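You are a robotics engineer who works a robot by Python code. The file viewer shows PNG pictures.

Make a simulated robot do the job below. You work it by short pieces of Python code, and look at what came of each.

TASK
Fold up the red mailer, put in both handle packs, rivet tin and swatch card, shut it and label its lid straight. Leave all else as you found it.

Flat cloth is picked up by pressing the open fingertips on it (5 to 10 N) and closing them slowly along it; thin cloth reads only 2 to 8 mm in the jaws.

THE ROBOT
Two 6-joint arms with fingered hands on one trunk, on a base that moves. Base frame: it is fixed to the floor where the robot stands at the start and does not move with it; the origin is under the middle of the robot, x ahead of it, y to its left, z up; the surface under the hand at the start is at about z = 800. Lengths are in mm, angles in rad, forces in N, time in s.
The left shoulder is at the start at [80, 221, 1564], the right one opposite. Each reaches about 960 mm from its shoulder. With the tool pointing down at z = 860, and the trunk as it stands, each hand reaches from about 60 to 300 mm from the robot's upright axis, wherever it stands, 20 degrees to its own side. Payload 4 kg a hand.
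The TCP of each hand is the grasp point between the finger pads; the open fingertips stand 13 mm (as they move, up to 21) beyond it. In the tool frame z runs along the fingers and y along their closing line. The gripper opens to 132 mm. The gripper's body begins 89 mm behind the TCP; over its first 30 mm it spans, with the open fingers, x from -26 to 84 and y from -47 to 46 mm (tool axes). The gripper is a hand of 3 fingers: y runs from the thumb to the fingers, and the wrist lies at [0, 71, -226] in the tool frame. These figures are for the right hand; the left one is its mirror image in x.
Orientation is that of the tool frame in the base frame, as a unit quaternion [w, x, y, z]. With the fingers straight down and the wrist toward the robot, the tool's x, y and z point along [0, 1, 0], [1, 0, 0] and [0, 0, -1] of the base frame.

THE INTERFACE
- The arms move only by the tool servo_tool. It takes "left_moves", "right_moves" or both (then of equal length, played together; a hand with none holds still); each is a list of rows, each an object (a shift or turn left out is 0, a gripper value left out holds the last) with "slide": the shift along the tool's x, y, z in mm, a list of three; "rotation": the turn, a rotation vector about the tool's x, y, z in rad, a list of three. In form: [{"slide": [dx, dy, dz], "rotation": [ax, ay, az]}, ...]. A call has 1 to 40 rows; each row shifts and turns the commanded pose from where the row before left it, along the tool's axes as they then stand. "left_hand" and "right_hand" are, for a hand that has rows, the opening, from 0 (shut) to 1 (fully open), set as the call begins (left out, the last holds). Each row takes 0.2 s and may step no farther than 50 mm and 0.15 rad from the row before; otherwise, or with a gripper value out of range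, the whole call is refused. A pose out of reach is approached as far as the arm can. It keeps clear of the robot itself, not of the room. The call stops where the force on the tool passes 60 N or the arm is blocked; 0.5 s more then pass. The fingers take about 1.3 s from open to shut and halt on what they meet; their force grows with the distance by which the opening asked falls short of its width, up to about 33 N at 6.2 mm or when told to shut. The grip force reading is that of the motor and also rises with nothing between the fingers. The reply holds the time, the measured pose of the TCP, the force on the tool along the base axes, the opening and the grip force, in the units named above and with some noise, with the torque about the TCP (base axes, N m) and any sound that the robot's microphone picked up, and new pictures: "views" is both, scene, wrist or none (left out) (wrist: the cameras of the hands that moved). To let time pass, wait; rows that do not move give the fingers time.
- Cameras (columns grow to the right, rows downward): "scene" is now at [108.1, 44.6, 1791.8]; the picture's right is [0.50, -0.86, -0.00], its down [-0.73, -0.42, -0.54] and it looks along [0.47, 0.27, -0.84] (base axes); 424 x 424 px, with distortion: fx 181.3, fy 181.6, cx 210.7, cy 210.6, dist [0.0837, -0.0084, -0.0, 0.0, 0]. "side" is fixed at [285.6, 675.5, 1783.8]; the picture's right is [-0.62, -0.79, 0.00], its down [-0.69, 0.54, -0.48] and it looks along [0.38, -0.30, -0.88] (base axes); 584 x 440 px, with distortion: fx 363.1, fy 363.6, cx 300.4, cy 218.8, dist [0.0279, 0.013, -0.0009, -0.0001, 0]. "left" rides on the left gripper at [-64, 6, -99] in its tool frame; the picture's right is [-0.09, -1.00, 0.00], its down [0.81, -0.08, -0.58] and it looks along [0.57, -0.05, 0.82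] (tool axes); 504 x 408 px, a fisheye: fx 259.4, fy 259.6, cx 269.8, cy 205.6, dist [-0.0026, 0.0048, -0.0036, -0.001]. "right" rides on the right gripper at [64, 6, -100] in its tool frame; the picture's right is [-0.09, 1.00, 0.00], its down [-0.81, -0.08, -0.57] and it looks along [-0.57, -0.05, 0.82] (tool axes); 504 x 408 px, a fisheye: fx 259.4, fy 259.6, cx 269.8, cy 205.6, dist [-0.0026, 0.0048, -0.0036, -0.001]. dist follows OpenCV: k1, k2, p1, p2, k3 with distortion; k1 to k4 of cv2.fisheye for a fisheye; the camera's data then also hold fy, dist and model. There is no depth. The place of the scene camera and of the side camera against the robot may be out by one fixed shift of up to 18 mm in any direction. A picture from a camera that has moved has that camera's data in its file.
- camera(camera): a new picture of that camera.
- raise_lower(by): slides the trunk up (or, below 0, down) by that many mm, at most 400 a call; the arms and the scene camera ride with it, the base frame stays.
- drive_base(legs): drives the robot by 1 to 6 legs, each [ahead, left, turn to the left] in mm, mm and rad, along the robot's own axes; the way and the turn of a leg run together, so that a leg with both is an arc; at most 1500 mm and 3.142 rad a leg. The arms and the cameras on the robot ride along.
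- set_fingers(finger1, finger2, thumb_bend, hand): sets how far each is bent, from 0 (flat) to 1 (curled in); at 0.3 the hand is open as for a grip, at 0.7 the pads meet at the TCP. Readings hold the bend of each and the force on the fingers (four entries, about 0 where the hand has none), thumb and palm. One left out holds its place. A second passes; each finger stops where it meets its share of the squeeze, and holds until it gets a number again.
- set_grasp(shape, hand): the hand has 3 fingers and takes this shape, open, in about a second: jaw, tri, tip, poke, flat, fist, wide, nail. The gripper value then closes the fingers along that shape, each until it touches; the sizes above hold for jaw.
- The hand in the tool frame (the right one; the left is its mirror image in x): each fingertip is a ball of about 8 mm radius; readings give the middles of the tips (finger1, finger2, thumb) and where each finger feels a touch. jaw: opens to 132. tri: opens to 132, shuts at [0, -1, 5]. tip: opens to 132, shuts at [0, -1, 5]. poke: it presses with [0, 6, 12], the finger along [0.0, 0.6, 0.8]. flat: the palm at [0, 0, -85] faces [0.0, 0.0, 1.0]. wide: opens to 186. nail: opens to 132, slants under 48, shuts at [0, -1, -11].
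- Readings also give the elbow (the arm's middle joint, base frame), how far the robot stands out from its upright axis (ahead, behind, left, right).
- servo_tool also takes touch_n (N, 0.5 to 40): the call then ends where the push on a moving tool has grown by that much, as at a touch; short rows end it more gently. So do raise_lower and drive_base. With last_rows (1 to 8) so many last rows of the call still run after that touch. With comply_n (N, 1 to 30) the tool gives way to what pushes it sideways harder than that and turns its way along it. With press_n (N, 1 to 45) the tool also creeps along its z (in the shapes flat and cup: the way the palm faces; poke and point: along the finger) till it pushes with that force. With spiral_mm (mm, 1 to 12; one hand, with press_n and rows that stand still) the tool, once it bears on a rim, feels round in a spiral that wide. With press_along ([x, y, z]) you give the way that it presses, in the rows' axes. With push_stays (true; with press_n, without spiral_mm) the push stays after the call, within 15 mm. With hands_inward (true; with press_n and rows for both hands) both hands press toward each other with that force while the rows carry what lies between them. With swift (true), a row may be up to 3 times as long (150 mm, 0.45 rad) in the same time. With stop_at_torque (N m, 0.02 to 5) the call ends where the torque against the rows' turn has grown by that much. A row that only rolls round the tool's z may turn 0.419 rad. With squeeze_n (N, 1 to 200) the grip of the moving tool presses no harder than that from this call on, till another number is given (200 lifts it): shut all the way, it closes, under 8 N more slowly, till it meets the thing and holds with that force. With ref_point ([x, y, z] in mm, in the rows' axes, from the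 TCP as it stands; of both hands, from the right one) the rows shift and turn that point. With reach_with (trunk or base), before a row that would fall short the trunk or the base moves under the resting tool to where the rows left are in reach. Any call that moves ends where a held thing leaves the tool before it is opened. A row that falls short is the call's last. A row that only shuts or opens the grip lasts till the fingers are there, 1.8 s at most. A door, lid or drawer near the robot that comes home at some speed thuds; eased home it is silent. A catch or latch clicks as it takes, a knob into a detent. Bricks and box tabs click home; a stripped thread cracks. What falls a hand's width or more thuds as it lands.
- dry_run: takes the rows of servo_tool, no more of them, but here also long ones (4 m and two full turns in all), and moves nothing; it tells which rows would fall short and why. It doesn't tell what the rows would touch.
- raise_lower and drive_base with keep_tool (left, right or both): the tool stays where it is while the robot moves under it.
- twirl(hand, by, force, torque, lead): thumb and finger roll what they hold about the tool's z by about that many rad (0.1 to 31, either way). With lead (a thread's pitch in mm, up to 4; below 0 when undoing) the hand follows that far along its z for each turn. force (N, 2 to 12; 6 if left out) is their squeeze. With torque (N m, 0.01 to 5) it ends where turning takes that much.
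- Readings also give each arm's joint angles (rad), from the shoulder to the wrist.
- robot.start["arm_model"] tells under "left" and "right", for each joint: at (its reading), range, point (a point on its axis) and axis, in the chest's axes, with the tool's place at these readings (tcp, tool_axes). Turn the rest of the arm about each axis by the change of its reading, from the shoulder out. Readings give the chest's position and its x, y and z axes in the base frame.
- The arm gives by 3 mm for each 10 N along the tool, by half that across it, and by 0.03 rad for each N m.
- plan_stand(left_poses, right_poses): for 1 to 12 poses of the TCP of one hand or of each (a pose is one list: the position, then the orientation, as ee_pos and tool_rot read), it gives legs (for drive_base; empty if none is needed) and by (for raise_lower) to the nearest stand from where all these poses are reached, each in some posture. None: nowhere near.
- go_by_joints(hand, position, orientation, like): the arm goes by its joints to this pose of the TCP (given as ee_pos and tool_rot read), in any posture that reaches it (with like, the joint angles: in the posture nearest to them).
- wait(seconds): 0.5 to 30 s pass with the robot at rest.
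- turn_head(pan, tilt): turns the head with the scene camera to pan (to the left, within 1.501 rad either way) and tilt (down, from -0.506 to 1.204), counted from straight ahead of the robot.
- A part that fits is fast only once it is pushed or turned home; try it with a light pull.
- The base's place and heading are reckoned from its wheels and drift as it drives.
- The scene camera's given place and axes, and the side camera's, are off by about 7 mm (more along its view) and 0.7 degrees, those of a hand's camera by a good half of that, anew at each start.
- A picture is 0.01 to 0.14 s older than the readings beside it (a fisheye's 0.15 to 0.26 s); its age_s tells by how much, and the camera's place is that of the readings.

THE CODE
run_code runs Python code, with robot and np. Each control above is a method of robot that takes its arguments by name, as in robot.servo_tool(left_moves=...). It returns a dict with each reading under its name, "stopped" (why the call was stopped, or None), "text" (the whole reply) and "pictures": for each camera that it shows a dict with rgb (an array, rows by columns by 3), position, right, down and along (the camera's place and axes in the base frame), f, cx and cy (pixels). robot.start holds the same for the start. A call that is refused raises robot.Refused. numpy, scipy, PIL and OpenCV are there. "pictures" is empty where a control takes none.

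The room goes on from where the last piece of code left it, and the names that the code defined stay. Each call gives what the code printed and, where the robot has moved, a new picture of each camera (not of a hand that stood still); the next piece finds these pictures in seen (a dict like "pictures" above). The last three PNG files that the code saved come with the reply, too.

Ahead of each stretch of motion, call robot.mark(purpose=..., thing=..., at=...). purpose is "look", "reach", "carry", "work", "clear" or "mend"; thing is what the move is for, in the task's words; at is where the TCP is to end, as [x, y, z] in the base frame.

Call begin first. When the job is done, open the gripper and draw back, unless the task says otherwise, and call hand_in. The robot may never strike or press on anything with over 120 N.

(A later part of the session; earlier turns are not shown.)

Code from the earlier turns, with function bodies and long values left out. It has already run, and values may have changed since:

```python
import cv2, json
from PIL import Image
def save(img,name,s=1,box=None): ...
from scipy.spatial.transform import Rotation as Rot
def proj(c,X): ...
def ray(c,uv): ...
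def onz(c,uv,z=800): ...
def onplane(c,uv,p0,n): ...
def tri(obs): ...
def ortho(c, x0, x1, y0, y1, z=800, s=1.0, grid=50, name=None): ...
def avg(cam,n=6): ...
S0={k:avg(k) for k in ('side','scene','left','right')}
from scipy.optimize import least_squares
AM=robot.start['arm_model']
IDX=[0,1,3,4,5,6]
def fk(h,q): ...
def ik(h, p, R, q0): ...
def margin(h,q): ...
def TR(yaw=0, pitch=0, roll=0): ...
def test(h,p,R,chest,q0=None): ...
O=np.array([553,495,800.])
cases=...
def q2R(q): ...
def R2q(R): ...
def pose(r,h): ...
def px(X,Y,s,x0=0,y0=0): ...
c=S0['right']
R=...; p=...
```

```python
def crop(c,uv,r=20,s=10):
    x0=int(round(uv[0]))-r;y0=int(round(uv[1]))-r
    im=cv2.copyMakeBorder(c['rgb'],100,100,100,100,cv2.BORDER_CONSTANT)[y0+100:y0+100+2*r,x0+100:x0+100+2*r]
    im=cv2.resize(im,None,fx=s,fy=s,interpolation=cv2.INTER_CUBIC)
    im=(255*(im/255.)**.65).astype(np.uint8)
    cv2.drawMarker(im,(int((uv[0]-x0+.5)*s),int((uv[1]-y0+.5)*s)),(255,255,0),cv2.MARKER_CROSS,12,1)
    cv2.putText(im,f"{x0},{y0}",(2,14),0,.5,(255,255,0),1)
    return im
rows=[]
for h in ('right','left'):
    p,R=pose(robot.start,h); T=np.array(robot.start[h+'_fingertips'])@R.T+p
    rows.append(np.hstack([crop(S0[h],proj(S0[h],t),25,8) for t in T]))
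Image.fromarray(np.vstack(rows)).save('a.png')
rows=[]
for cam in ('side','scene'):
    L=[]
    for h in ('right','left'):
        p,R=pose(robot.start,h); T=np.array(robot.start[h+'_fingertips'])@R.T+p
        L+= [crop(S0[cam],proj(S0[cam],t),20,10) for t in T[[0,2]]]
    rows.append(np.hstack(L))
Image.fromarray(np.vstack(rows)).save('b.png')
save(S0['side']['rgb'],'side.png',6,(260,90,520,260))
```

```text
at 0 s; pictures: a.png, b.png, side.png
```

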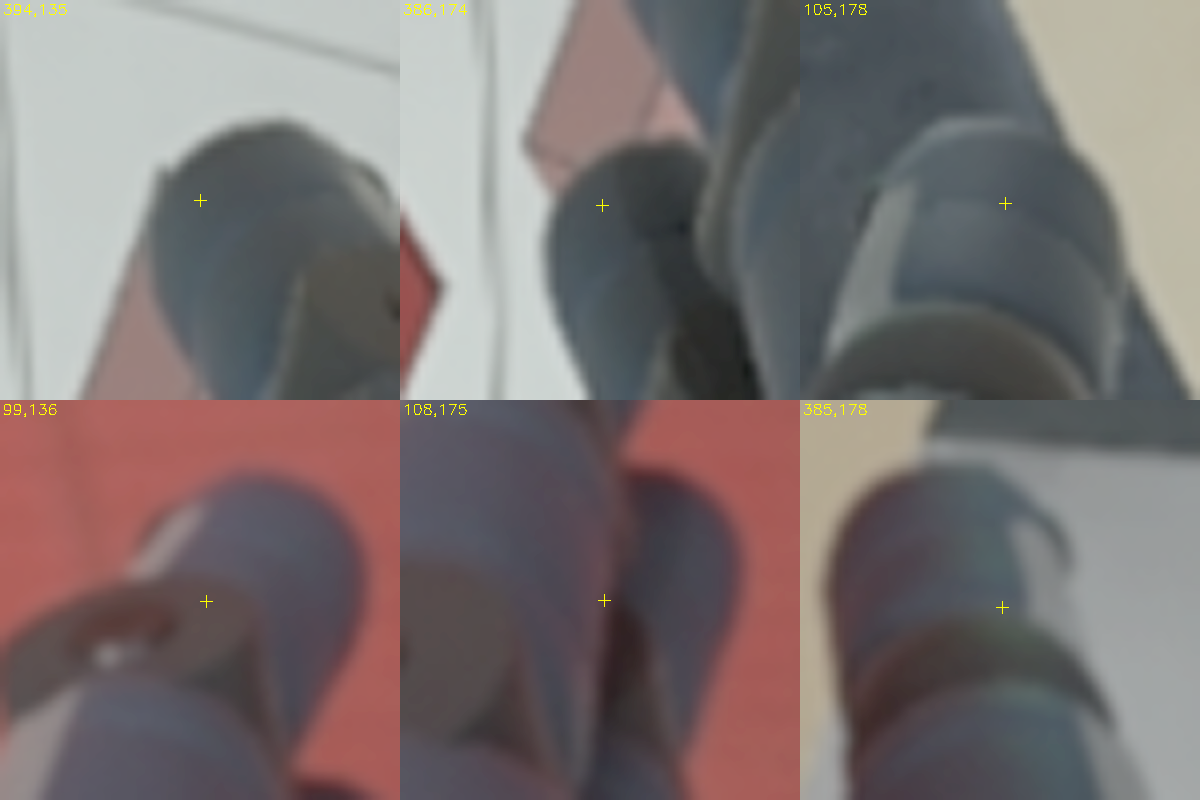

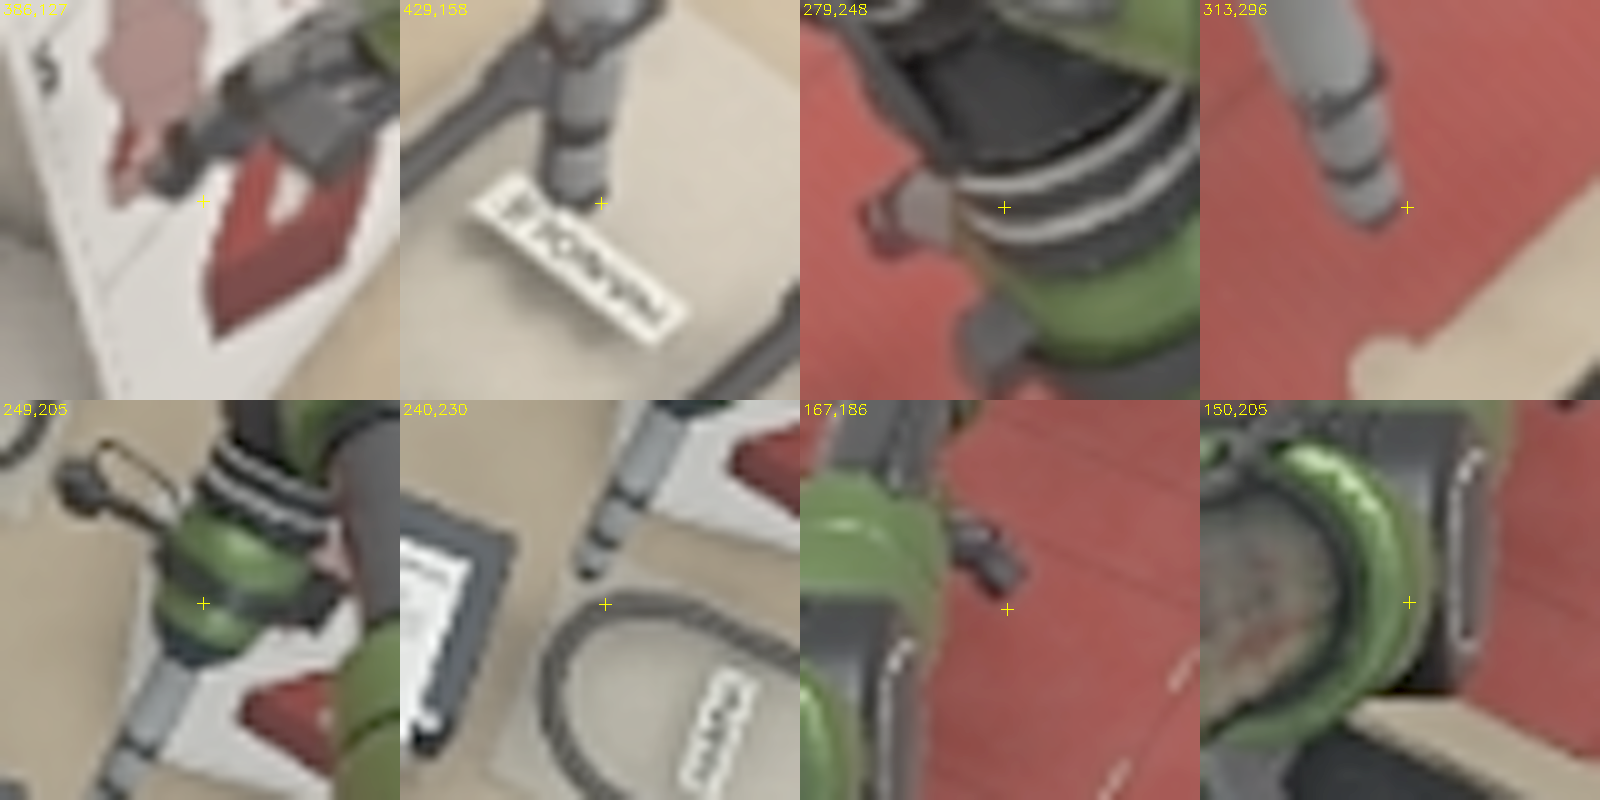

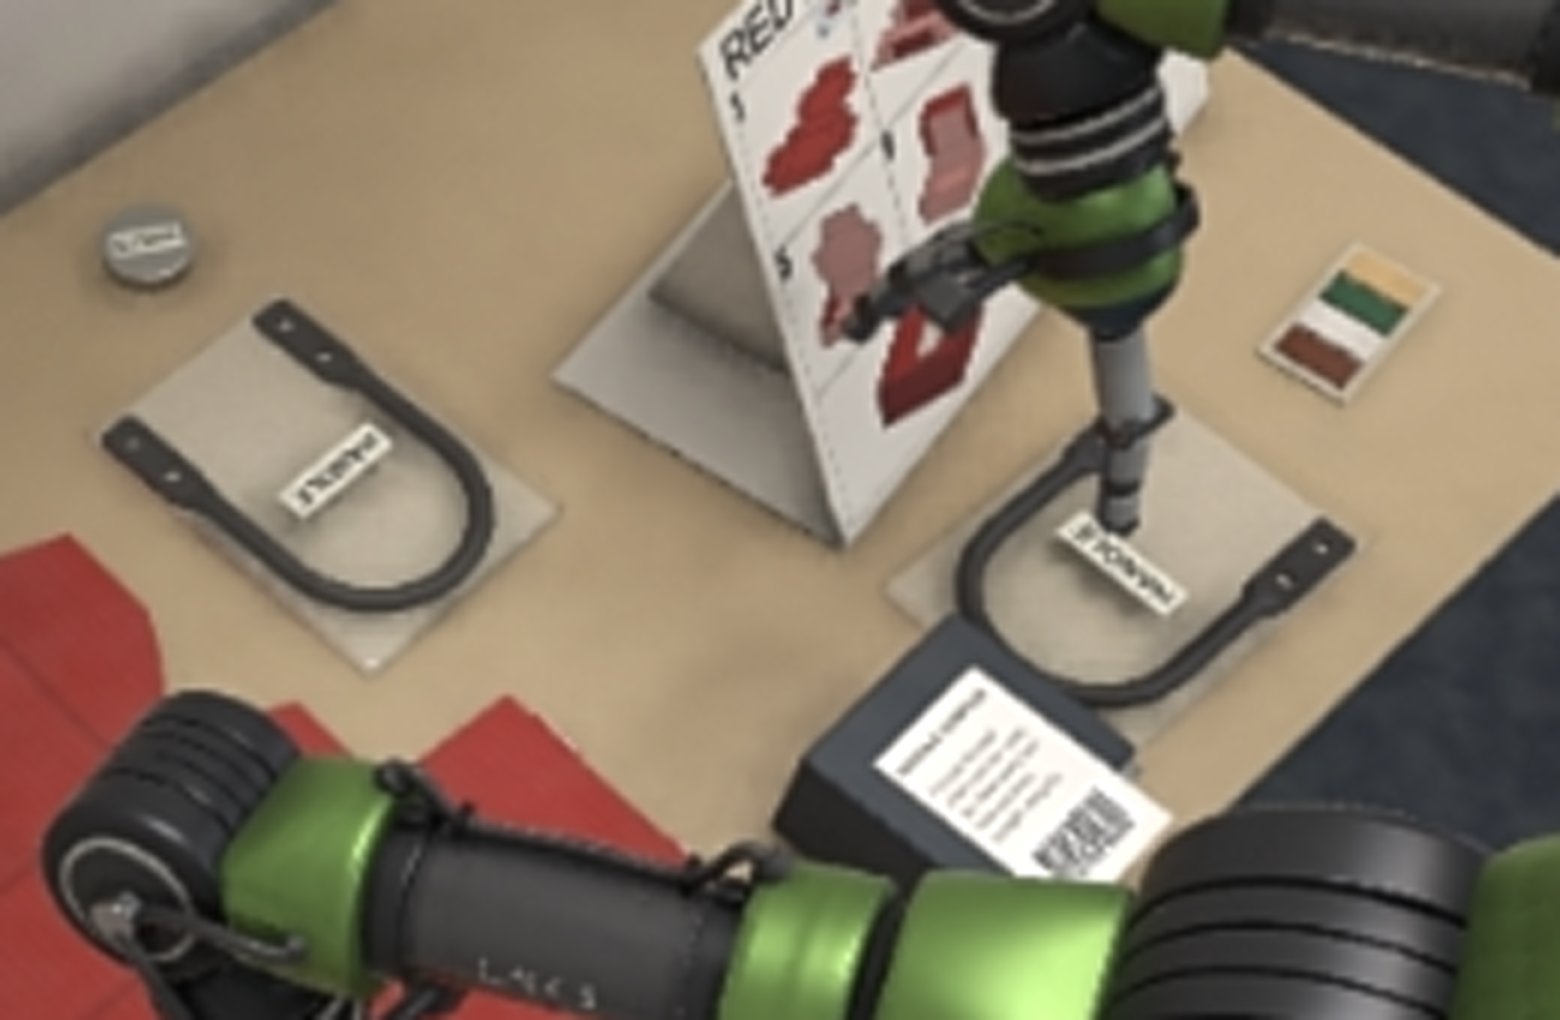

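```python
def corr(c,d):
    # d: shift (camera axes, mm) + rotvec (camera axes, deg)
    C=np.array([c['right'],c['down'],c['along']]).T
    U,_,Vt=np.linalg.svd(C); C=U@Vt
    C2=C@Rot.from_rotvec(np.radians(d[3:6])).as_matrix()
    o=dict(c); o['position']=c['position']+C@d[:3]; o['right'],o['down'],o['along']=C2.T
    return o
sd=lambda X,Y:px(X,Y,6,160,160); sd2=lambda X,Y:px(X,Y,6,260,90); lf=lambda X,Y:px(X,Y,3); rt=lambda X,Y:px(X,Y,2.5); sc=lambda X,Y:px(X,Y,5,110,130)
F={ # name: (height above table or None, obs)
'FL':(2,{'side':sd(685,1110),'left':lf(862,757)}),
'BL':(2,{'side':sd(432,803)}),
'FR':(2,{'side':sd(1117,721),'scene':px(603,122,8,120,215)}),
'BR':(2,{'left':lf(267,38),'scene':sc(495,391)}),
'slf0':(1,{'side':sd(656,1060),'left':lf(795,750)}),
'slf1':(1,{'side':sd(604,992),'left':lf(697,747)}),
'slb0':(1,{'side':sd(521,899),'left':lf(551,741)}),
'slb1':(1,{'side':sd(475,835),'left':lf(466,736)}),
'srf0':(1,{'side':sd(1074,688)}),'srf1':(1,{'side':sd(1019,632)}),
'srb1':(1,{'left':lf(337,30)}),
'LIb':(2,{'side':sd(125,1072),'left':lf(524,954),'scene':sc(217,277)}),
'LIf':(2,{'side':sd(350,1389),'left':lf(824,974),'scene':sc(142,361)}),
'LIf0':(2,{'side':sd(520,1247),'left':lf(838,888)}),
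'eLF1':(2,{'side':sd(625,1374),'left':lf(980,884)}),
'eLF2':(2,{'side':sd(688,1352),'left':lf(1018,850)}),
'FWL':(2,{'side':sd(806,1257),'left':lf(1061,755)}),
'FWR':(2,{'side':sd(1235,841),'left':lf(1208,15)}),
'eLB1':(2,{'side':sd(205,823)}),'eLB2':(2,{'side':sd(238,772)}),
'dL1':(2,{'side':sd(53,550),'left':lf(139,786)}),
'dL2':(2,{'side':sd(125,645),'left':lf(213,800)}),
'dL0':(2,{'side':sd(340,668)}),'dL3':(2,{'side':sd(149,430)}),
'lidL':(2,{'side':sd(143,418)}),'lidR':(2,{'side':sd(525,151),'scene':sc(567,253)}),
'dR3':(2,{'side':sd(540,158)}),
'dR1':(2,{'side':sd(669,114),'scene':sc(606,288)}),'dR2':(2,{'side':sd(750,190)}),
'RIb':(2,{'side':sd(1108,275),'scene':sc(613,441)}),'RIf':(2,{'scene':px(810,208,8,120,215)}),
'eRF1':(2,{'side':sd(1333,706),'scene':px(668,236,8,120,215)}),
'n1':(2,{'side':sd(1008,1057),'left':lf(1139,478)}),'n2':(2,{'side':sd(1052,1020),'left':lf(1158,413)}),
'tuck1':(2,{'side':sd(200,225)}),'tuck2':(2,{'side':sd(350,127)}),
'cardBL':(1,{'side':sd2(846,549),'right':rt(784,268)}),
'cardfoot':(1,{'side':sd2(553,377),'right':rt(1168,186)}),
'tabFR':(0,{'side':px(1358,373,2.5),'right':rt(553,843)}),
'tabFL':(0,{'left':lf(1008,1018)}),
'tabBL':(0,{'side':px(198,607,2.5),'left':lf(104,907),'scene':sc(337,79)}),
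'tabBR':(0,{'side':px(958,115,2.5)}),
'h1':(None,{'side':sd2(1322,548),'right':rt(514,644)}),
'h2':(None,{'side':sd2(1285,580),'right':rt(497,604)}),
'plab1':(None,{'side':sd2(1187,596),'right':rt(503,533)}),
'plab2':(None,{'side':sd2(1168,617),'right':rt(493,498)}),
'plab3':(None,{'side':sd2(1054,535),'right':rt(642,480)}),
'sw1':(None,{'side':sd2(1342,404),'right':rt(629,724)}),
'sw2':(None,{'side':sd2(1258,351),'right':rt(706,716)}),
'sw3':(None,{'side':sd2(1440,287),'right':rt(673,805)}),
'sw4':(None,{'side':sd2(1358,242),'right':rt(738,797)}),
'labTR':(None,{'side':sd2(973,666),'right':rt(426,201),'scene':sc(686,579)}),
'labTL':(None,{'side':sd2(874,764),'scene':sc(613,555)}),
'labBR':(None,{'side':sd2(1172,816),'right':rt(168,316),'scene':sc(651,685)}),
'labBL':(None,{'right':rt(103,133),'scene':sc(575,651)}),
'dspTR':(None,{'side':sd2(954,611),'right':rt(526,243),'scene':sc(709,567)}),
'dspTL':(None,{'side':sd2(803,758),'scene':sc(608,529)}),
'dspTLb':(0,{'side':sd2(772,828)}),'dspTRb':(0,{'right':rt(568,203)}),
'dspBR':(None,{'side':sd2(1137,750),'right':rt(243,340)}),
'tin':(None,{'side':sd2(147,241),'scene':sc(744,262)}),
'cardTL':(None,{'side':sd2(696,49)}),
'cardTR':(None,{'side':px(1126,54,2.5),'scene':sc(1327,413)}),
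}
del F['cardTL']
tips=[]
for h,L in (('right',[px(268,238,8,394,135),px(258,252,8,386,174),px(204,230,8,105,178)]),('left',[px(254,185,8,99,136),px(236,175,8,108,175),px(135,175,8,385,178)])):
    p,R=pose(robot.start,h); T=np.array([[12,74,5],[-12,74,5],[0,-75,4.]])*([1,1,1] if h=='right' else [-1,1,1]); T=T@R.T+p
    tips+=[(h,t,uv,1.2) for t,uv in zip(T,L)]
    if h=='right': tips+=[('side',T[2],px(178,186,10,429,158),.6),('scene',T[2],px(191,165,10,240,230),.6)]
    else: tips+=[('side',T[2],px(172,203,10,313,296),.6)]
cams=['side','scene','left','right']; names=list(F)
x0=[0]*24+[800]
for n in names:
    hh,ob=F[n]
    if hh is None: x0+=list(tri([(S0[k],v) for k,v in ob.items()])[0])
    else: k=list(ob)[0]; x0+=list(onz(S0[k],ob[k],800)[:2])
def unpack(x):
    C={k:corr(S0[k],x[6*i:6*i+6]) for i,k in enumerate(cams)}; j=25; X={}
    for n in names:
        if F[n][0] is None: X[n]=x[j:j+3]; j+=3
        else: X[n]=np.r_[x[j:j+2],x[24]+F[n][0]]; j+=2
    return C,X
def res(x):
    C,X=unpack(x); r=[]
    for n in names:
        for k,uv in F[n][1].items(): r+=list((proj(C[k],X[n])-uv)/.5)
    for k,t,uv,s in tips: r+=list((proj(C[k],t)-uv)/s)
    for i,k in enumerate(cams):
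        a,b=(12,.7) if i<2 else (5,.5)
        r+=list(x[6*i:6*i+3]/a)+list(x[6*i+3:6*i+6]/b)
    r.append((x[24]-800)/10)
    return np.array(r)
sol=least_squares(res,np.array(x0,float),loss='soft_l1'); C0,X0=unpack(sol.x)
CAL={k:sol.x[6*i:6*i+6].copy() for i,k in enumerate(cams)}
print({k:v.round(2).tolist() for k,v in CAL.items()},sol.x[24],np.sqrt(np.mean(sol.fun**2)))
Ob=(X0['FL']+X0['BL']+X0['FR']+X0['BR'])/4
dv=(X0['LIb']-X0['RIb'])+(X0['LIf']-X0['RIf'])+(X0['dL1']-X0['dR1']); th=np.arctan2(-dv[0],dv[1]); print(Ob,np.degrees(th))
Rb=Rot.from_euler('z',th).as_matrix()
for n in names: print(n,X0[n],(X0[n]-Ob)@Rb,[round(float(np.linalg.norm(proj(C0[k],X0[n])-uv)),1) for k,uv in F[n][1].items()])
print([(k,(proj(C0[k],t)-uv).round(1)) for k,t,uv,s in tips])
```

```text
{'side': [1.62, -8.25, 4.43, -0.79, 0.48, -0.24], 'scene': [3.06, 11.94, -5.48, -0.52, 0.04, -0.09], 'left': [1.48, 0.8, -7.97, -0.47, -0.12, 0.15], 'right': [-1.29, -3.41, 4.05, -0.31, -0.33, -0.27]} 803.208909410402 0.5077099045568698
[548.6 494.9 805.2] 3.608693490109696
FL [451.  618.4 805.2] [-89.6 129.4   0. ] [0.4, 0.3]
BL [630.5 631.8 805.2] [ 90.4 131.5   0. ] [0.0]
FR [467.1 358.5 805.2] [ -89.9 -131.     0. ] [0.1, 0.1]
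BR [645.7 370.9 805.2] [  89.1 -129.9    0. ] [0.0, 0.4]
slf0 [476.3 617.4 804.2] [-64.5 126.8  -1. ] [0.2, 0.1]
slf1 [513.1 619.2 804.2] [-27.6 126.3  -1. ] [0.3, 0.2]
slb0 [570.4 623.7 804.2] [ 29.9 127.1  -1. ] [0.4, 0.1]
slb1 [606.9 625.6 804.2] [ 66.4 126.8  -1. ] [0.5, 0.3]
srf0 [491.9 363.4 804.2] [ -64.9 -127.7   -1. ] [0.0]
srf1 [529.2 365.8 804.2] [ -27.5 -127.6   -1. ] [0.0]
srb1 [621.1 373.8 804.2] [  64.7 -125.4   -1. ] [0.0]
LIb [613.4 798.6 805.2] [ 83.8 299.    0. ] [0.5, 0.4, 0.3]
LIf [448.  788.2 805.2] [-81.9 299.1   0. ] [0.0, 0.1, 0.5]
LIf0 [450.  704.9 805.2] [-85.2 215.8   0. ] [0.2, 0.2]
eLF1 [384.5 698.7 805.2] [-150.9  213.7    0. ] [0.3, 0.2]
eLF2 [373.9 672.9 805.2] [-163.1  188.6    0. ] [0.4, 0.2]
FWL [372.8 612.9 805.2] [-168.   128.8    0. ] [0.4, 0.2]
FWR [390.6 355.2 805.2] [-166.5 -129.5    0. ] [0.7, 0.1]
eLB1 [686.  717.7 805.2] [151.1 213.7   0. ] [0.0]
eLB2 [697.5 693.8 805.2] [161.1 189.2   0. ] [0.0]
dL1 [847.2 707.3 805.2] [311.3 193.2   0. ] [0.1, 0.1]
dL2 [782.7 703.5 805.2] [246.7 193.4   0. ] [0.4, 0.5]
dL0 [711.7 630.5 805.2] [171.4 125.1   0. ] [0.0]
dL3 [876.  639.1 805.2] [335.9 123.3   0. ] [0.0]
lidL [883.7 638.1 805.2] [343.4 121.8   0. ] [0.0]
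lidR [899.1 398.9 805.2] [ 343.8 -117.8    0. ] [0.1, 0.2]
dR3 [890.9 394.9 805.2] [ 335.3 -121.3    0. ] [0.0]
dR1 [871.5 323.8 805.2] [ 311.5 -191.1    0. ] [0.1, 0.4]
dR2 [806.4 318.4 805.2] [ 246.2 -192.4    0. ] [0.0]
RIb [651.4 202.5 805.2] [  84.2 -298.3    0. ] [0.1, 0.4]
RIf [485.1 192.2 805.2] [ -82.5 -298.1    0. ] [0.0]
eRF1 [411.2 272.9 805.2] [-151.1 -212.9    0. ] [0.3, 0.8]
n1 [380.9 494.7 805.2] [-167.4   10.3    0. ] [0.9, 0.2]
n2 [380.8 472.8 805.2] [-168.9  -11.6    0. ] [1.1, 0.2]
tuck1 [964.5 558.8 805.2] [419.1  37.6   0. ] [0.0]
tuck2 [969.3 464.3 805.2] [417.9 -57.    0. ] [0.0]
cardBL [607.8  -1.6 804.2] [  27.8 -499.3   -1. ] [0.2, 0.0]
cardfoot [793.   44.6 804.2] [ 215.5 -464.8   -1. ] [0.3, 0.1]
tabFR [ 408.4 -474.3  803.2] [-200.9 -958.4   -2. ] [0.5, 0.2]
tabFL [325.1 852.5 803.2] [-200.5  370.9   -2. ] [0.0]
tabBL [1030.6  897.   803.2] [506.4 371.   -2. ] [0.3, 1.2, 0.5]
tabBR [1119.7 -416.4  803.2] [ 512.6 -945.4   -2. ] [0.0]
h1 [ 451.1 -200.1  808.4] [-141.  -687.5    3.2] [0.0, 0.0]
h2 [ 449.7 -167.8  808.6] [-140.4 -655.1    3.4] [0.2, 0.1]
plab1 [ 472.3 -108.9  823.2] [-114.2 -597.8   18. ] [0.2, 0.1]
plab2 [470.5 -91.9 818.9] [-114.8 -580.8   13.7] [0.5, 0.2]
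plab3 [541.3 -88.3 818.6] [ -44.  -581.6   13.4] [0.7, 0.2]
sw1 [ 506.5 -288.8  802.8] [ -91.3 -779.5   -2.4] [0.5, 0.2]
sw2 [ 558.6 -277.9  807. ] [ -38.6 -771.9    1.8] [0.4, 0.2]
sw3 [ 526. -396.  807.] [ -78.6 -887.7    1.8] [0.1, 0.1]
sw4 [ 577.  -386.7  807.5] [ -27.1 -881.7    2.3] [0.2, 0.1]
labTR [498.4  50.  880.8] [ -78.1 -440.8   75.6] [0.2, 0.0, 0.4]
labTL [488.7 127.1 880.5] [ -82.9 -363.3   75.3] [0.2, 0.5]
labBR [385.1  37.  879.2] [-192.  -446.7   74. ] [0.2, 0.1, 0.6]
labBL [375.2 113.  878.3] [-197.1 -370.3   73.1] [0.1, 0.4]
dspTR [525.2  32.2 879.3] [ -52.5 -460.3   74.1] [0.5, 0.1, 0.5]
dspTL [513.9 146.7 873.1] [ -56.6 -345.4   67.9] [0.0, 0.0]
dspTLb [511.9 147.5 803.2] [ -58.5 -344.4   -2. ] [0.0]
dspTRb [525.   32.8 803.2] [ -52.7 -459.7   -2. ] [0.0]
dspBR [417.9  20.6 879.6] [-160.3 -465.2   74.4] [0.8, 0.2]
tin [1001.1  173.8  816.9] [ 431.4 -349.    11.7] [0.2, 0.5]
cardTR [ 853.7 -371.6 1063.1] [ 249.9 -884.   257.9] [0.2, 0.2]
[('right', array([-0. , -0.4])), ('right', array([-0.6, -0. ])), ('right', array([0.1, 1.5])), ('side', array([-0.7,  0.1])), ('scene', array([ 0.2, -0.5])), ('left', array([-0.1, -0.3])), ('left', array([0.8, 0.1])), ('left', array([0.1, 0.3])), ('side', array([-0.5, -0.7]))]
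at 0 s; pictures: none, as the robot has not moved
```

```python
lib=r'''
class Frame:
    def __init__(s,o,yaw): s.o=np.array(o,float); s.yaw=yaw; s.R=Rot.from_euler('z',yaw,degrees=True).as_matrix()
    def w(s,p): return np.asarray(p,float)@s.R.T+s.o
    def l(s,p): return (np.asarray(p,float)-s.o)@s.R
    def pose(s,p,R): return s.w(p),s.R@R
    def inv(s,P): return s.l(P[0]),s.R.T@P[1]
def mir(poly): return [(u,-v) for u,v in poly]
# name: parent, hinge point, hinge axis (positive angle folds up), polygon
PAN={'base':(None,None,None,[(-90,-130.5),(90,-130.5),(90,130.5),(-90,130.5)]),
'front':('base',(-90,0),(0,1),[(-90,-129),(-90,129),(-167.5,129),(-167.5,11),(-157,0),(-167.5,-11),(-167.5,-129)]),
'back':('base',(90,0),(0,-1),[(90,-129),(171,-129),(171,129),(90,129)]),
'lid':('back',(171,0),(0,-1),[(171,-122),(343.5,-122),(343.5,122),(171,122)]),
'tuck':('lid',(343.5,0),(0,-1),[(343.5,-118),(400,-118),(414,-112),(418.5,-98),(418.5,98),(414,112),(400,118),(343.5,118)])}
for s_,sg in (('L',1),('R',-1)):
    f=(lambda p:p) if sg>0 else mir
    PAN['ef'+s_]=('front',(0,129*sg),(sg,0),f([(-92,129),(-92,213.5),(-151,213.5),(-163,189),(-166,129)]))
    PAN['eb'+s_]=('back',(0,129*sg),(sg,0),f([(92,129),(92,213.5),(151,213.5),(162,189),(166,129)]))
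    PAN['out'+s_]=('base',(0,130.5*sg),(sg,0),f([(-89,130.5),(89,130.5),(89,210),(-89,210)]))
    PAN['str'+s_]=('out'+s_,(0,210*sg),(sg,0),f([(-87,210),(87,210),(87,218),(-87,218)]))
    PAN['in'+s_]=('str'+s_,(0,218*sg),(sg,0),f([(-85,218),(85,218),(83,299),(-83,299)]))
    PAN['d'+s_]=('lid',(0,122*sg),(sg,0),f([(173,122),(185,146),(212,175),(246.5,193),(311.5,192.5),(336,122)]))
def ptf(n,A):
    par,hp,ax,_=PAN[n]
    if par is None: return np.eye(3),np.zeros(3)
    Rp,tp=ptf(par,A); hp=np.array([hp[0],hp[1],1.5]); Ri=Rot.from_rotvec(np.array([ax[0],ax[1],0])*np.radians(A.get(n,0))).as_matrix()
    return Rp@Ri,Rp@(hp-Ri@hp)+tp
def ppt(n,A,uv,w=1.5):
    R,t=ptf(n,A); uv=np.array(uv,float); return np.concatenate([uv,np.full(uv.shape[:-1]+(1,),w)],-1)@R.T+t
def overlay(c,A,B_,s=2,name=None,extra=[],gamma=.8,only=None):
    im=cv2.resize(c['rgb'],None,fx=s,fy=s,interpolation=cv2.INTER_CUBIC); im=(255*(im/255.)**gamma).astype(np.uint8)
    polys=[B_.w(ppt(n,A,PAN[n][3])) for n in PAN if only is None or n in only]+extra
    for P_ in polys:
        P_=np.asarray(P_,float)
        for a,b in zip(P_,np.roll(P_,-1,0)):
            k=max(2,int(np.linalg.norm(b-a)/3)); uv=proj(c,a+np.linspace(0,1,k)[:,None]*(b-a))
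            for u,v in uv:
                if 0<=u<c['rgb'].shape[1] and 0<=v<c['rgb'].shape[0]: cv2.circle(im,(int((u+.5)*s),int((v+.5)*s)),1,(255,255,0),-1)
    if name: Image.fromarray(im).save(name)
    return im
def cam(r,k):
    c=r['pictures'][k] if 'pictures' in r else r[k]
    return corr(c,CAL[k])
def snap(k,n=3): return corr(avg(k,n),CAL[k])
def seg(a,b,ra,rb,n): return [(np.array(a)+(np.array(b)-np.array(a))*t,ra+(rb-ra)*t) for t in np.linspace(0,1,n)]
def handballs(h,op=0,fingers=True):
    m=1 if h=='right' else -1; L=[]
    for y in (-19,0,19): L+=[('body',np.array([0,y,-112.]),28)]
    L+=[('neck',p,r) for p,r in seg((0,0,-135),(0,50,-198),36,42,4)]+[('wrist',np.array([0,71,-226.]),58)]
    L+=[('cam',np.array([66*m,6,-104.]),19),('cam',np.array([45*m,6,-112.]),14),('cam',np.array([66*m,6,-135.]),16)]
    if fingers:
        yt=op/2+8
        for x,sg in ((12,1),(-12,1),(0,-1)):
            k1=(x,sg*(32+.38*(yt-8)),-55); 
            L+=[('fing',p,r) for p,r in seg((x,sg*25,-95),k1,12,11,4)+seg(k1,(x,sg*yt,5),11,8,6)[1:-1]]
    return L
def pdist(P_,n,A):
    R,t=ptf(n,A); q=(P_-t)@R; poly=np.array(PAN[n][3],np.float32)
    d=np.array([max(0,-cv2.pointPolygonTest(poly,(float(a),float(b)),True)) for a,b in q[:,:2]])
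    return np.hypot(d,q[:,2]-1.5)-1.5
def clear(h,Pl,A,op=0,skip=(),fingers=True):
    L=handballs(h,op,fingers); P_=np.array([Pl[0]+Pl[1]@p for _,p,_ in L]); rr=np.array([r for _,_,r in L]); out=[]
    for n in PAN:
        if n in skip: continue
        d=pdist(P_,n,A)-rr; i=d.argmin(); out.append((round(float(d[i])),L[i][0],n))
    Pw=B.w(P_)
    for nm,lo,hi in OBST:
        q=T0.l(Pw); d=np.linalg.norm(np.maximum(0,np.maximum(np.array(lo)-q,q-np.array(hi))),axis=1)-rr; i=d.argmin(); out.append((round(float(d[i])),L[i][0],nm))
    return sorted(out)[:2]
def hclear(Pl,opl,Pr,opr):
    a=handballs('left',opl);b=handballs('right',opr)
    return min((round(float(np.linalg.norm(Pl[0]+Pl[1]@p-Pr[0]-Pr[1]@q)-r-s)),n,m) for n,p,r in a for m,q,s in b)
def rotabout(P_,pt,ax,deg):
    R=Rot.from_rotvec(np.array(ax,float)*np.radians(deg)).as_matrix(); pt=np.array(pt,float)
    return pt+R@(P_[0]-pt),R@P_[1]
def tipat(pt,R,tip): return np.array(pt,float)-R@np.array(tip,float),R
def interp(P0,P1,t): return P0[0]+(P1[0]-P0[0])*t,Rot.from_rotvec(Rot.from_matrix(P1[1]@P0[1].T).as_rotvec()*t).as_matrix()@P0[1]
def cost(P0,P1,v,w): return max(np.linalg.norm(P1[0]-P0[0])/(v*.2),np.linalg.norm(Rot.from_matrix(P1[1]@P0[1].T).as_rotvec())/(w*.2))
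def sample(W,v=180,w=.65,n=None,ease=True):
    cs=np.r_[0,np.cumsum([cost(a,b,v,w)+1e-6 for a,b in zip(W,W[1:])])]
    N=max(1,int(np.ceil(cs[-1]+(1 if ease and cs[-1]>2 else 0)))) if n is None else n
    st=np.ones(N)
    if ease and N>3: st[0]=st[-1]=.5
    ts=np.cumsum(st)/st.sum()*cs[-1]; out=[]
    for t in ts:
        i=min(np.searchsorted(cs,t,'right')-1,len(W)-2); out.append(interp(W[i],W[i+1],min(1,(t-cs[i])/(cs[i+1]-cs[i]))))
    return out
def rows(P0,L):
    o=[]
    for P1 in L:
        o.append({'slide':(P0[1].T@(P1[0]-P0[0])).round(3).tolist(),'rotation':Rot.from_matrix(P0[1].T@P1[1]).as_rotvec().round(5).tolist()}); P0=P1
    return o
def blend(W,r=30):
    # round the corners of a polyline of poses
    o=[W[0]]
    for a,b,c in zip(W,W[1:],W[2:]):
        la=np.linalg.norm(b[0]-a[0]);lc=np.linalg.norm(c[0]-b[0])
        A_=interp(b,a,min(.45,r/max(la,1e-6)));C_=interp(b,c,min(.45,r/max(lc,1e-6)))
        for t in np.linspace(0,1,6): o.append(interp(interp(A_,b,t),interp(b,C_,t),t))
    return o+[W[-1]]
def ypr(R):
    R0=np.array([[0,1,0],[1,0,0],[0,0,-1.]]).T
    e=Rot.from_matrix(R@R0.T).as_euler('ZYX',degrees=True)
    return np.array([e[0],-e[1],e[2]])
def show(r,hs=('left','right')):
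    global LAST; LAST=r
    print('t',r.get('time_s'),'stopped:',r.get('stopped'),{k:v for k,v in r.items() if 'sound' in k or 'heard' in k})
    for h in hs:
        p,R=B.inv(pose(r,h)); 
        print(h,'uvw',p,'ypr',ypr(R),'cmd-meas',B.R.T@(CMD[h][0]-pose(r,h)[0]),'F',B.R.T@np.array(r[h+'_ft_force']),'op',r[h+'_grip_width'],'gf',r[h+'_grip_force'],'ff',r[h+'_finger forces'])
def sync(r,hs=('left','right')):
    for h in hs: CMD[h]=pose(r,h)
def plan(left=None,right=None,v=180,w=.65,rnd=0,still=0,ease=True,frame=None):
    fr=frame or B; W={}
    for h,L in (('left',left),('right',right)):
        if L:
            W[h]=[CMD[h]]+[fr.pose(*p) for p in L]
            if rnd: W[h]=blend(W[h],rnd)
    N=max(len(sample(x,v,w,ease=ease)) for x in W.values())
    return {h:sample(x,v,w,N,ease)+[x[-1]]*still for h,x in W.items()}
def dry(left=None,right=None,**k):
    S=plan(left,right,**k)
    return robot.dry_run(**{h+'_moves':rows(CMD[h],L)[:40] for h,L in S.items()})['text']
def go(left=None,right=None,v=180,w=.65,rnd=0,still=0,ease=True,frame=None,quiet=False,**kw):
    S=plan(left,right,v,w,rnd,still,ease,frame); N=len(list(S.values())[0])
    for i in range(0,N,40):
        r=robot.servo_tool(**{h+'_moves':rows(CMD[h],L[i:i+40]) for h,L in S.items()},**kw)
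        for h,L in S.items(): CMD[h]=L[min(N,i+40)-1]
        if r['stopped']: break
    if not quiet: show(r)
    if r['stopped']: sync(r,list(S))
    global LAST; LAST=r
    return r
def mark(purpose,thing,at,frame=None): robot.mark(purpose=purpose,thing=thing,at=[round(float(x)) for x in (frame or B).w(at)])
def cur(h): return B.inv(CMD[h])
def off(P_,d): return P_[0]+np.array(d,float),P_[1]
def ikpath(h,L,chest,hd,q0):
    Rz=Rot.from_euler('z',hd,degrees=True).as_matrix(); q=np.array(q0,float); o=[]
    for p,R in L:
        q,ok=ik(h,Rz.T@(p-chest),Rz.T@R,q); m,j=margin(h,q); o.append((round(float(m),2) if ok else -9,j,round(float(q[3]),2)))
    return o,q
'''
exec(lib); open('lib.py','w').write(lib)
B=Frame([548.6,494.9,803.2],3.6); T0=Frame([548.6,494.9,803.2],3.6)
OBST=[('disp',(-198,-467,0),(-52,-344,77)),('wallL',(-900,385,-900),(900,900,2000)),('wallB',(525,-2000,-900),(900,900,2000)),('card',(20,-900,0),(260,-460,270))]
CMD={}; sync(robot.start)
overlay(C0['left'],{},B,2.5,'a.png'); overlay(C0['side'],{},B,2.5,'b.png')
hold=(np.array([0,55,16.]),TR(-180,0,-8)); print(hold[1][:,2],ypr(TR(30,20,10)))
for A in ({'front':120},{'back':110}): print(clear('left',hold,A,0,skip=('base',)))
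```

```text
[-0.   0.1 -1. ] [30. 20. 10.]
[(7, 'fing', 'front'), (58, 'fing', 'outL')]
[(-6, 'body', 'lid'), (10, 'wrist', 'tuck')]
at 0 s; pictures: a.png, b.png
```

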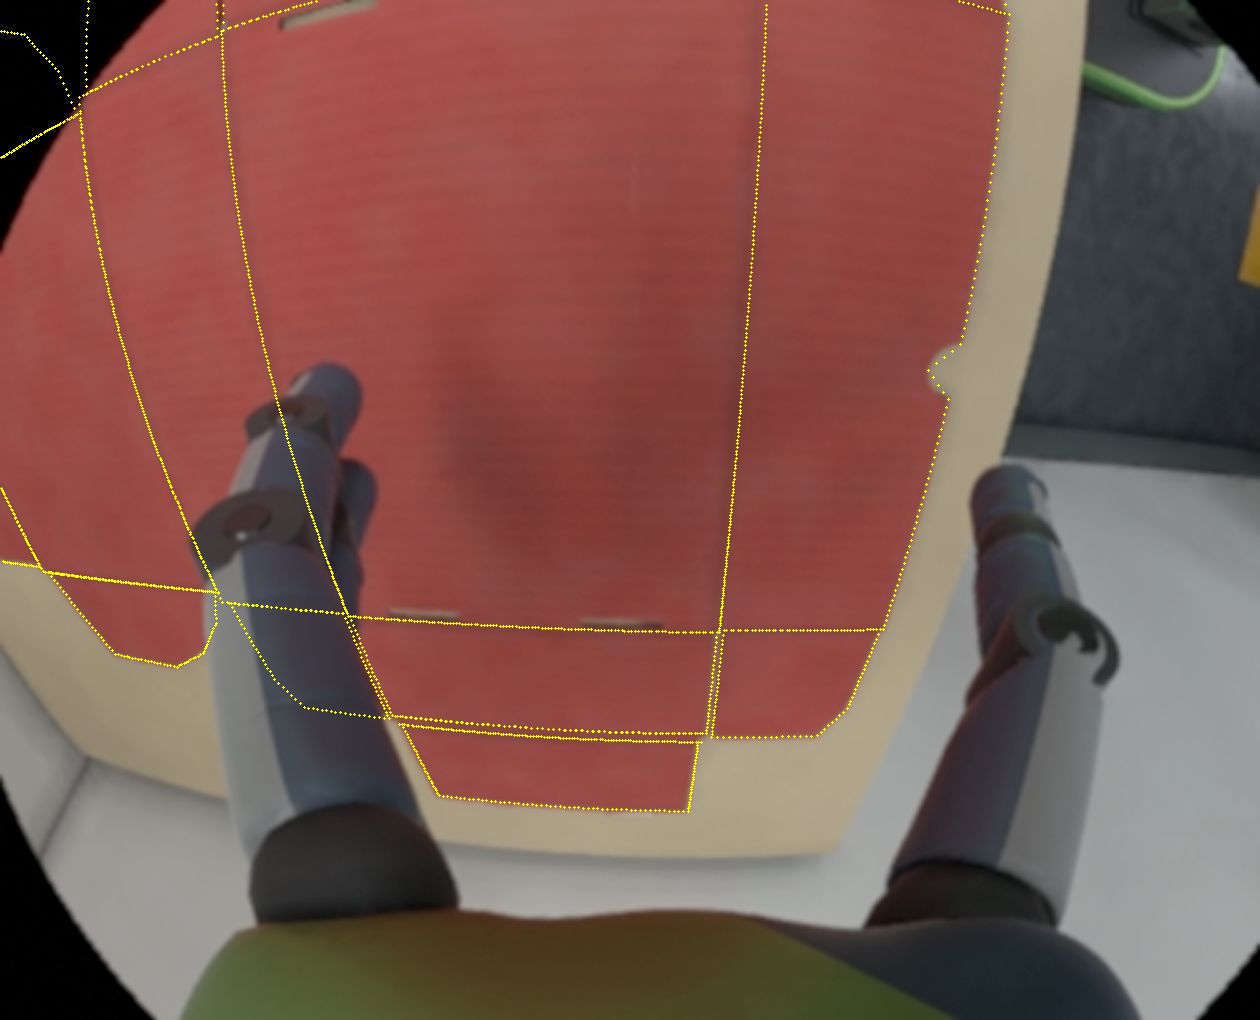

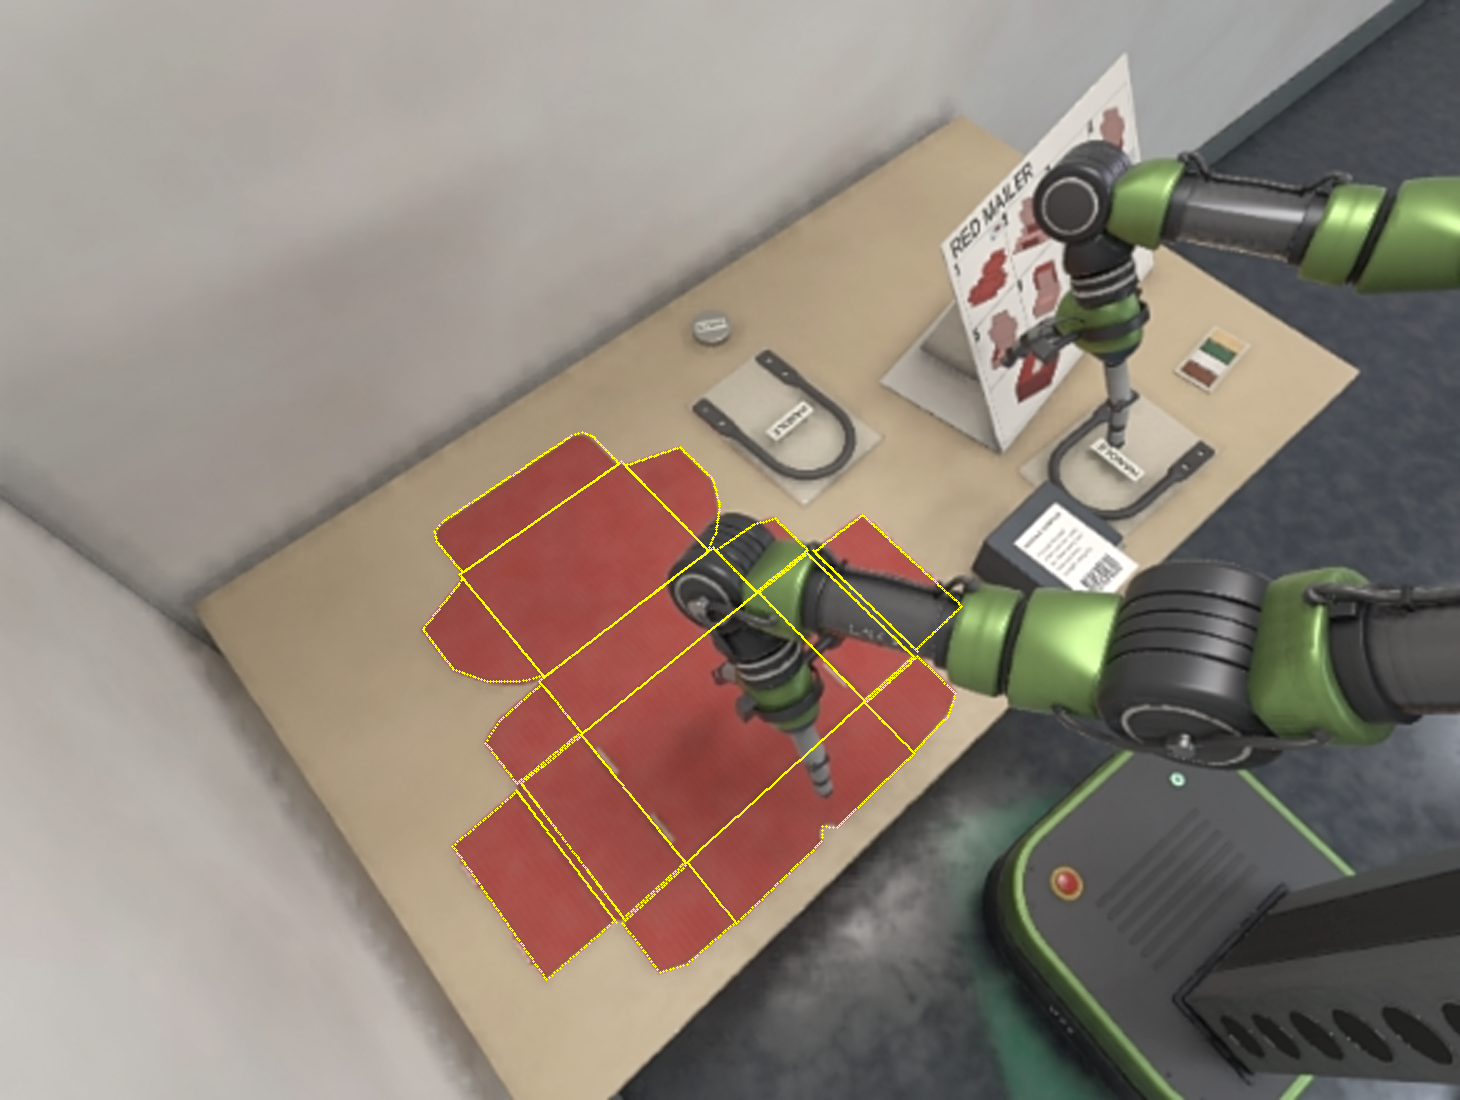

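```python
def A_(p,*e): return (np.array(p,float),TR(*e))
lid0=A_((262,-165,22),90,30,-15)
print(lid0[1][:,2])
seqR=[A_((-150,-70,5),0,10),A_((-120,-70,65),0,20),A_((-30,-70,60),0,25),A_((100,-170,80),60,15,-10),A_((265,-175,5),90,10,-15),lid0]+[rotabout(lid0,(90,0,0),(0,-1,0),a) for a in (30,60,85,110)]+\
 [A_((-110,-200,40),45,10),A_((-10,-110,40),45,10),A_((0,-280,5),90,10),A_((0,-200,130),90,20,-15),A_((0,-90,120),90,10,-15),A_((0,-125,40),90,0),A_((0,-55,100),135,0,-10),A_((0,-55,16),180,0,-8)]
seqL=[A_((0,55,120),-120,0,8),A_((0,55,16),-180,0,8),A_((-110,200,40),-45,10),A_((-10,110,40),-45,10),A_((0,280,5),-90,10),A_((0,200,130),-90,20,15),A_((0,90,120),-90,10,15),A_((0,125,40),-90,0)]
for ub,vb,dz in ((-400,0,0),(-350,0,0),(-300,0,0),(-300,0,20),(-330,-40,0),(-330,-40,20),(-280,-40,0)):
    chest=B.w((ub,vb,0)); chest[2]=1564+dz
    print(ub,vb,dz)
    for h,seq in (('right',seqR),('left',seqL)):
        q0=np.array(AM[h]['at']); p0,R0,_=fk(h,q0); P0=(chest+B.R@p0,B.R@R0); s=[]
        for p in seq:
            P1=B.pose(*p); o,q0=ikpath(h,sample([P0,P1],400,1.5),chest,3.6,q0); P0=P1; s.append('%.2f/%d'%(o[-1][0],o[-1][1]))
        print('  ',h,' '.join(s))
```

```text
[ 0.3  0.5 -0.8]
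-400 0 0
   right 0.34/5 0.32/5 0.37/5 0.36/5 -9.00/3 -9.00/3 1.21/3 0.93/1 0.04/4 -9.00/4 -1.26/3 -0.97/3 -0.92/3 -1.50/3 -1.36/3 -0.92/3 -1.28/3 -1.02/3
   left 0.45/5 0.64/6 0.25/5 0.18/5 0.76/5 0.61/5 0.35/5 0.34/5
-350 0 0
   right 0.41/5 0.38/5 0.39/5 0.33/5 0.29/3 0.62/3 1.09/1 0.81/1 0.06/4 -9.00/4 0.27/5 0.16/5 0.77/5 0.58/3 0.30/5 0.29/5 0.65/5 0.81/6
   left 0.39/5 0.80/6 0.27/5 0.16/5 0.78/5 0.58/3 0.31/5 0.30/5
-300 0 0
   right 0.50/5 0.47/5 0.44/5 0.32/5 0.79/3 0.93/3 0.96/1 0.69/1 0.10/4 -9.00/5 0.30/5 0.16/5 0.80/5 0.51/3 0.26/5 0.25/5 0.57/5 0.78/1
   left 0.31/5 0.78/1 0.31/5 0.16/5 0.81/5 0.51/3 0.26/5 0.26/5
-300 0 20
   right 0.55/5 0.52/5 0.50/5 0.37/5 0.63/3 0.81/3 0.98/1 0.64/4 0.08/4 -9.00/5 -1.33/3 -1.12/3 -1.06/3 -1.61/3 -1.46/3 -1.06/3 -1.36/3 -1.10/3
   left 0.36/5 0.80/1 0.36/5 0.22/5 0.86/5 0.57/3 0.31/5 0.31/5
-330 -40 0
   right 0.46/5 0.42/5 0.42/5 0.28/5 0.49/3 0.75/3 1.05/1 0.78/1 0.45/4 -9.00/5 0.22/5 0.14/5 0.70/5 0.56/3 0.22/5 0.22/5 0.54/5 0.90/1
   left 0.44/5 0.64/6 0.36/5 0.19/5 0.86/5 0.55/3 0.38/5 0.35/5
-330 -40 20
   right 0.52/5 0.47/5 0.47/5 0.34/5 -9.00/3 0.58/3 1.07/1 0.81/1 0.43/4 -9.00/3 -1.28/3 -1.01/3 -1.01/3 -1.55/3 -1.36/3 -0.94/3 -1.26/3 -1.01/3
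   left 0.48/5 0.69/6 0.41/5 0.25/5 0.91/5 0.62/3 0.43/5 0.40/5
-280 -40 0
   right 0.56/5 0.50/5 0.46/5 0.26/5 0.84/5 0.95/5 0.92/1 0.67/1 0.69/1 -9.00/5 -1.41/3 -1.19/3 -1.19/3 -1.69/3 -1.49/3 -1.12/3 -1.39/3 -1.16/3
   left 0.36/5 0.68/1 0.42/5 0.20/5 0.81/1 0.49/3 0.34/5 0.32/5
at 0 s; pictures: none, as the robot has not moved
```

```python
STAND=B.w((-315,-20,0)); print(STAND)
Fr0=Frame([2.5+315,3.9+20,803.2],0)   # where the blank frame would be if the robot already stood there
Rpre=B.inv(Fr0.pose(*A_((-140,-70,125),0,10)))
Lpre=A_((-10,50,125),-115,0,5)
print(dry(left=[Lpre],right=[Rpre]))
```

```text
[235.5 455.2 803.2]
right hand would fall short: row 1, 2, 3, 4, 5, 6, 7, 8, 9, 10, 11, 12, 13, 14, 15, 16 (row 1: joint 5 at its end (1 is at the shoulder); short by 12.0 mm and 0.0 rad; another posture of the arm reaches the last pose; with reach_with the robot looks for a place from which the rows are in reach)
left fingertips at the last pose, as now bent (base frame): [[497.0, 479.0, 924.0], [519.0, 470.0, 926.0], [562.0, 613.0, 926.0]]
right fingertips at the last pose, as now bent (base frame): [[250.0, -35.0, 936.0], [250.0, -59.0, 936.0], [103.0, -47.0, 910.0]]
at 0 s; pictures: scene, side
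```

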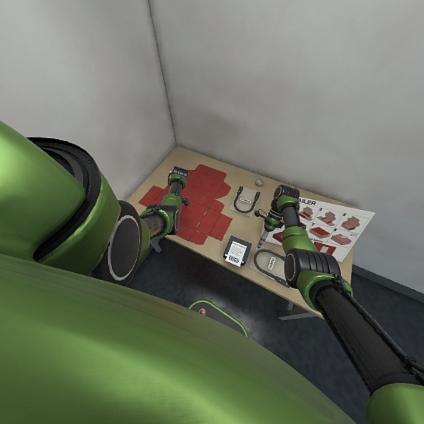

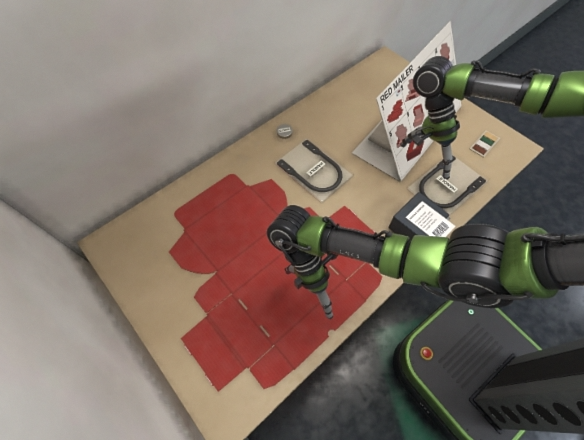

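```python
def myik(r,left=None,right=None,**k):
    S=plan(left,right,**k); ch=np.array(r['chest position']); hd=np.degrees(r['robot x, y, heading'][2])
    for h,L in S.items():
        o,q=ikpath(h,L,ch,hd,r[h+'_joint angles']); print(h,' '.join('%.2f/%d'%(a,b) for a,b,c in o),q.round(2).tolist())
myik(robot.start,left=[Lpre],right=[Rpre])
for pt,w in ((20,110),(30,110)):
    Rpre=B.inv(Fr0.pose(*A_((-140,-70,w),0,pt)))
    mid=B.inv((np.array([490,-10,960.]),TR(0,15)))
    myik(robot.start,right=[mid,Rpre],rnd=40)
    print(dry(left=[Lpre],right=[mid,Rpre],rnd=40))
```

```text
left 0.12/5 0.15/5 0.20/5 0.25/5 0.31/5 0.37/5 0.44/5 0.51/5 0.59/5 0.67/5 0.75/5 0.84/5 0.92/5 0.93/6 0.77/6 0.68/6 [0.57, 0.31, 0.0, 1.17, -0.42, -0.9, -2.32]
right -0.04/5 -0.10/5 -0.14/5 -0.16/5 -0.17/5 -0.17/5 -0.17/5 -0.16/5 -0.14/5 -0.11/5 -0.08/5 -0.04/5 0.00/5 0.06/5 0.12/5 0.16/5 [-0.94, -0.44, 0.0, 1.99, 0.44, -1.85, 1.0]
right -0.04/5 -0.06/5 -0.04/5 -0.02/5 -0.01/5 0.01/5 0.04/5 0.07/5 0.12/5 0.18/5 0.25/5 0.32/5 0.36/5 [-1.11, -0.49, 0.0, 1.98, 0.31, -1.65, 1.11]
right hand would fall short: row 1, 2, 3, 4, 5, 6, 7, 8, 9, 10, 11, 12, 13, 14, 15, 16 (row 1: joint 5 at its end (1 is at the shoulder); short by 12.0 mm and 0.035 rad; another posture of the arm reaches the last pose; with reach_with the robot looks for a place from which the rows are in reach)
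left fingertips at the last pose, as now bent (base frame): [[497.0, 479.0, 924.0], [519.0, 470.0, 926.0], [562.0, 613.0, 926.0]]
right fingertips at the last pose, as now bent (base frame): [[247.0, -36.0, 933.0], [247.0, -60.0, 933.0], [107.0, -48.0, 883.0]]
right -0.04/5 -0.06/5 -0.03/5 -0.01/5 0.02/5 0.06/5 0.10/5 0.16/5 0.23/5 0.31/5 0.39/5 0.47/5 0.50/5 [-1.32, -0.53, 0.0, 1.98, 0.17, -1.5, 1.3]
right hand would fall short: row 1, 2, 3, 4, 5, 6, 7, 8, 9, 10, 11, 12, 13, 14, 15, 16 (row 1: joint 5 at its end (1 is at the shoulder); short by 12.0 mm and 0.035 rad; another posture of the arm reaches the last pose; with reach_with the robot looks for a place from which the rows are in reach)
left fingertips at the last pose, as now bent (base frame): [[497.0, 479.0, 924.0], [519.0, 470.0, 926.0], [562.0, 613.0, 926.0]]
right fingertips at the last pose, as now bent (base frame): [[242.0, -36.0, 945.0], [242.0, -60.0, 945.0], [113.0, -48.0, 871.0]]
at 0 s; pictures: scene, side
```

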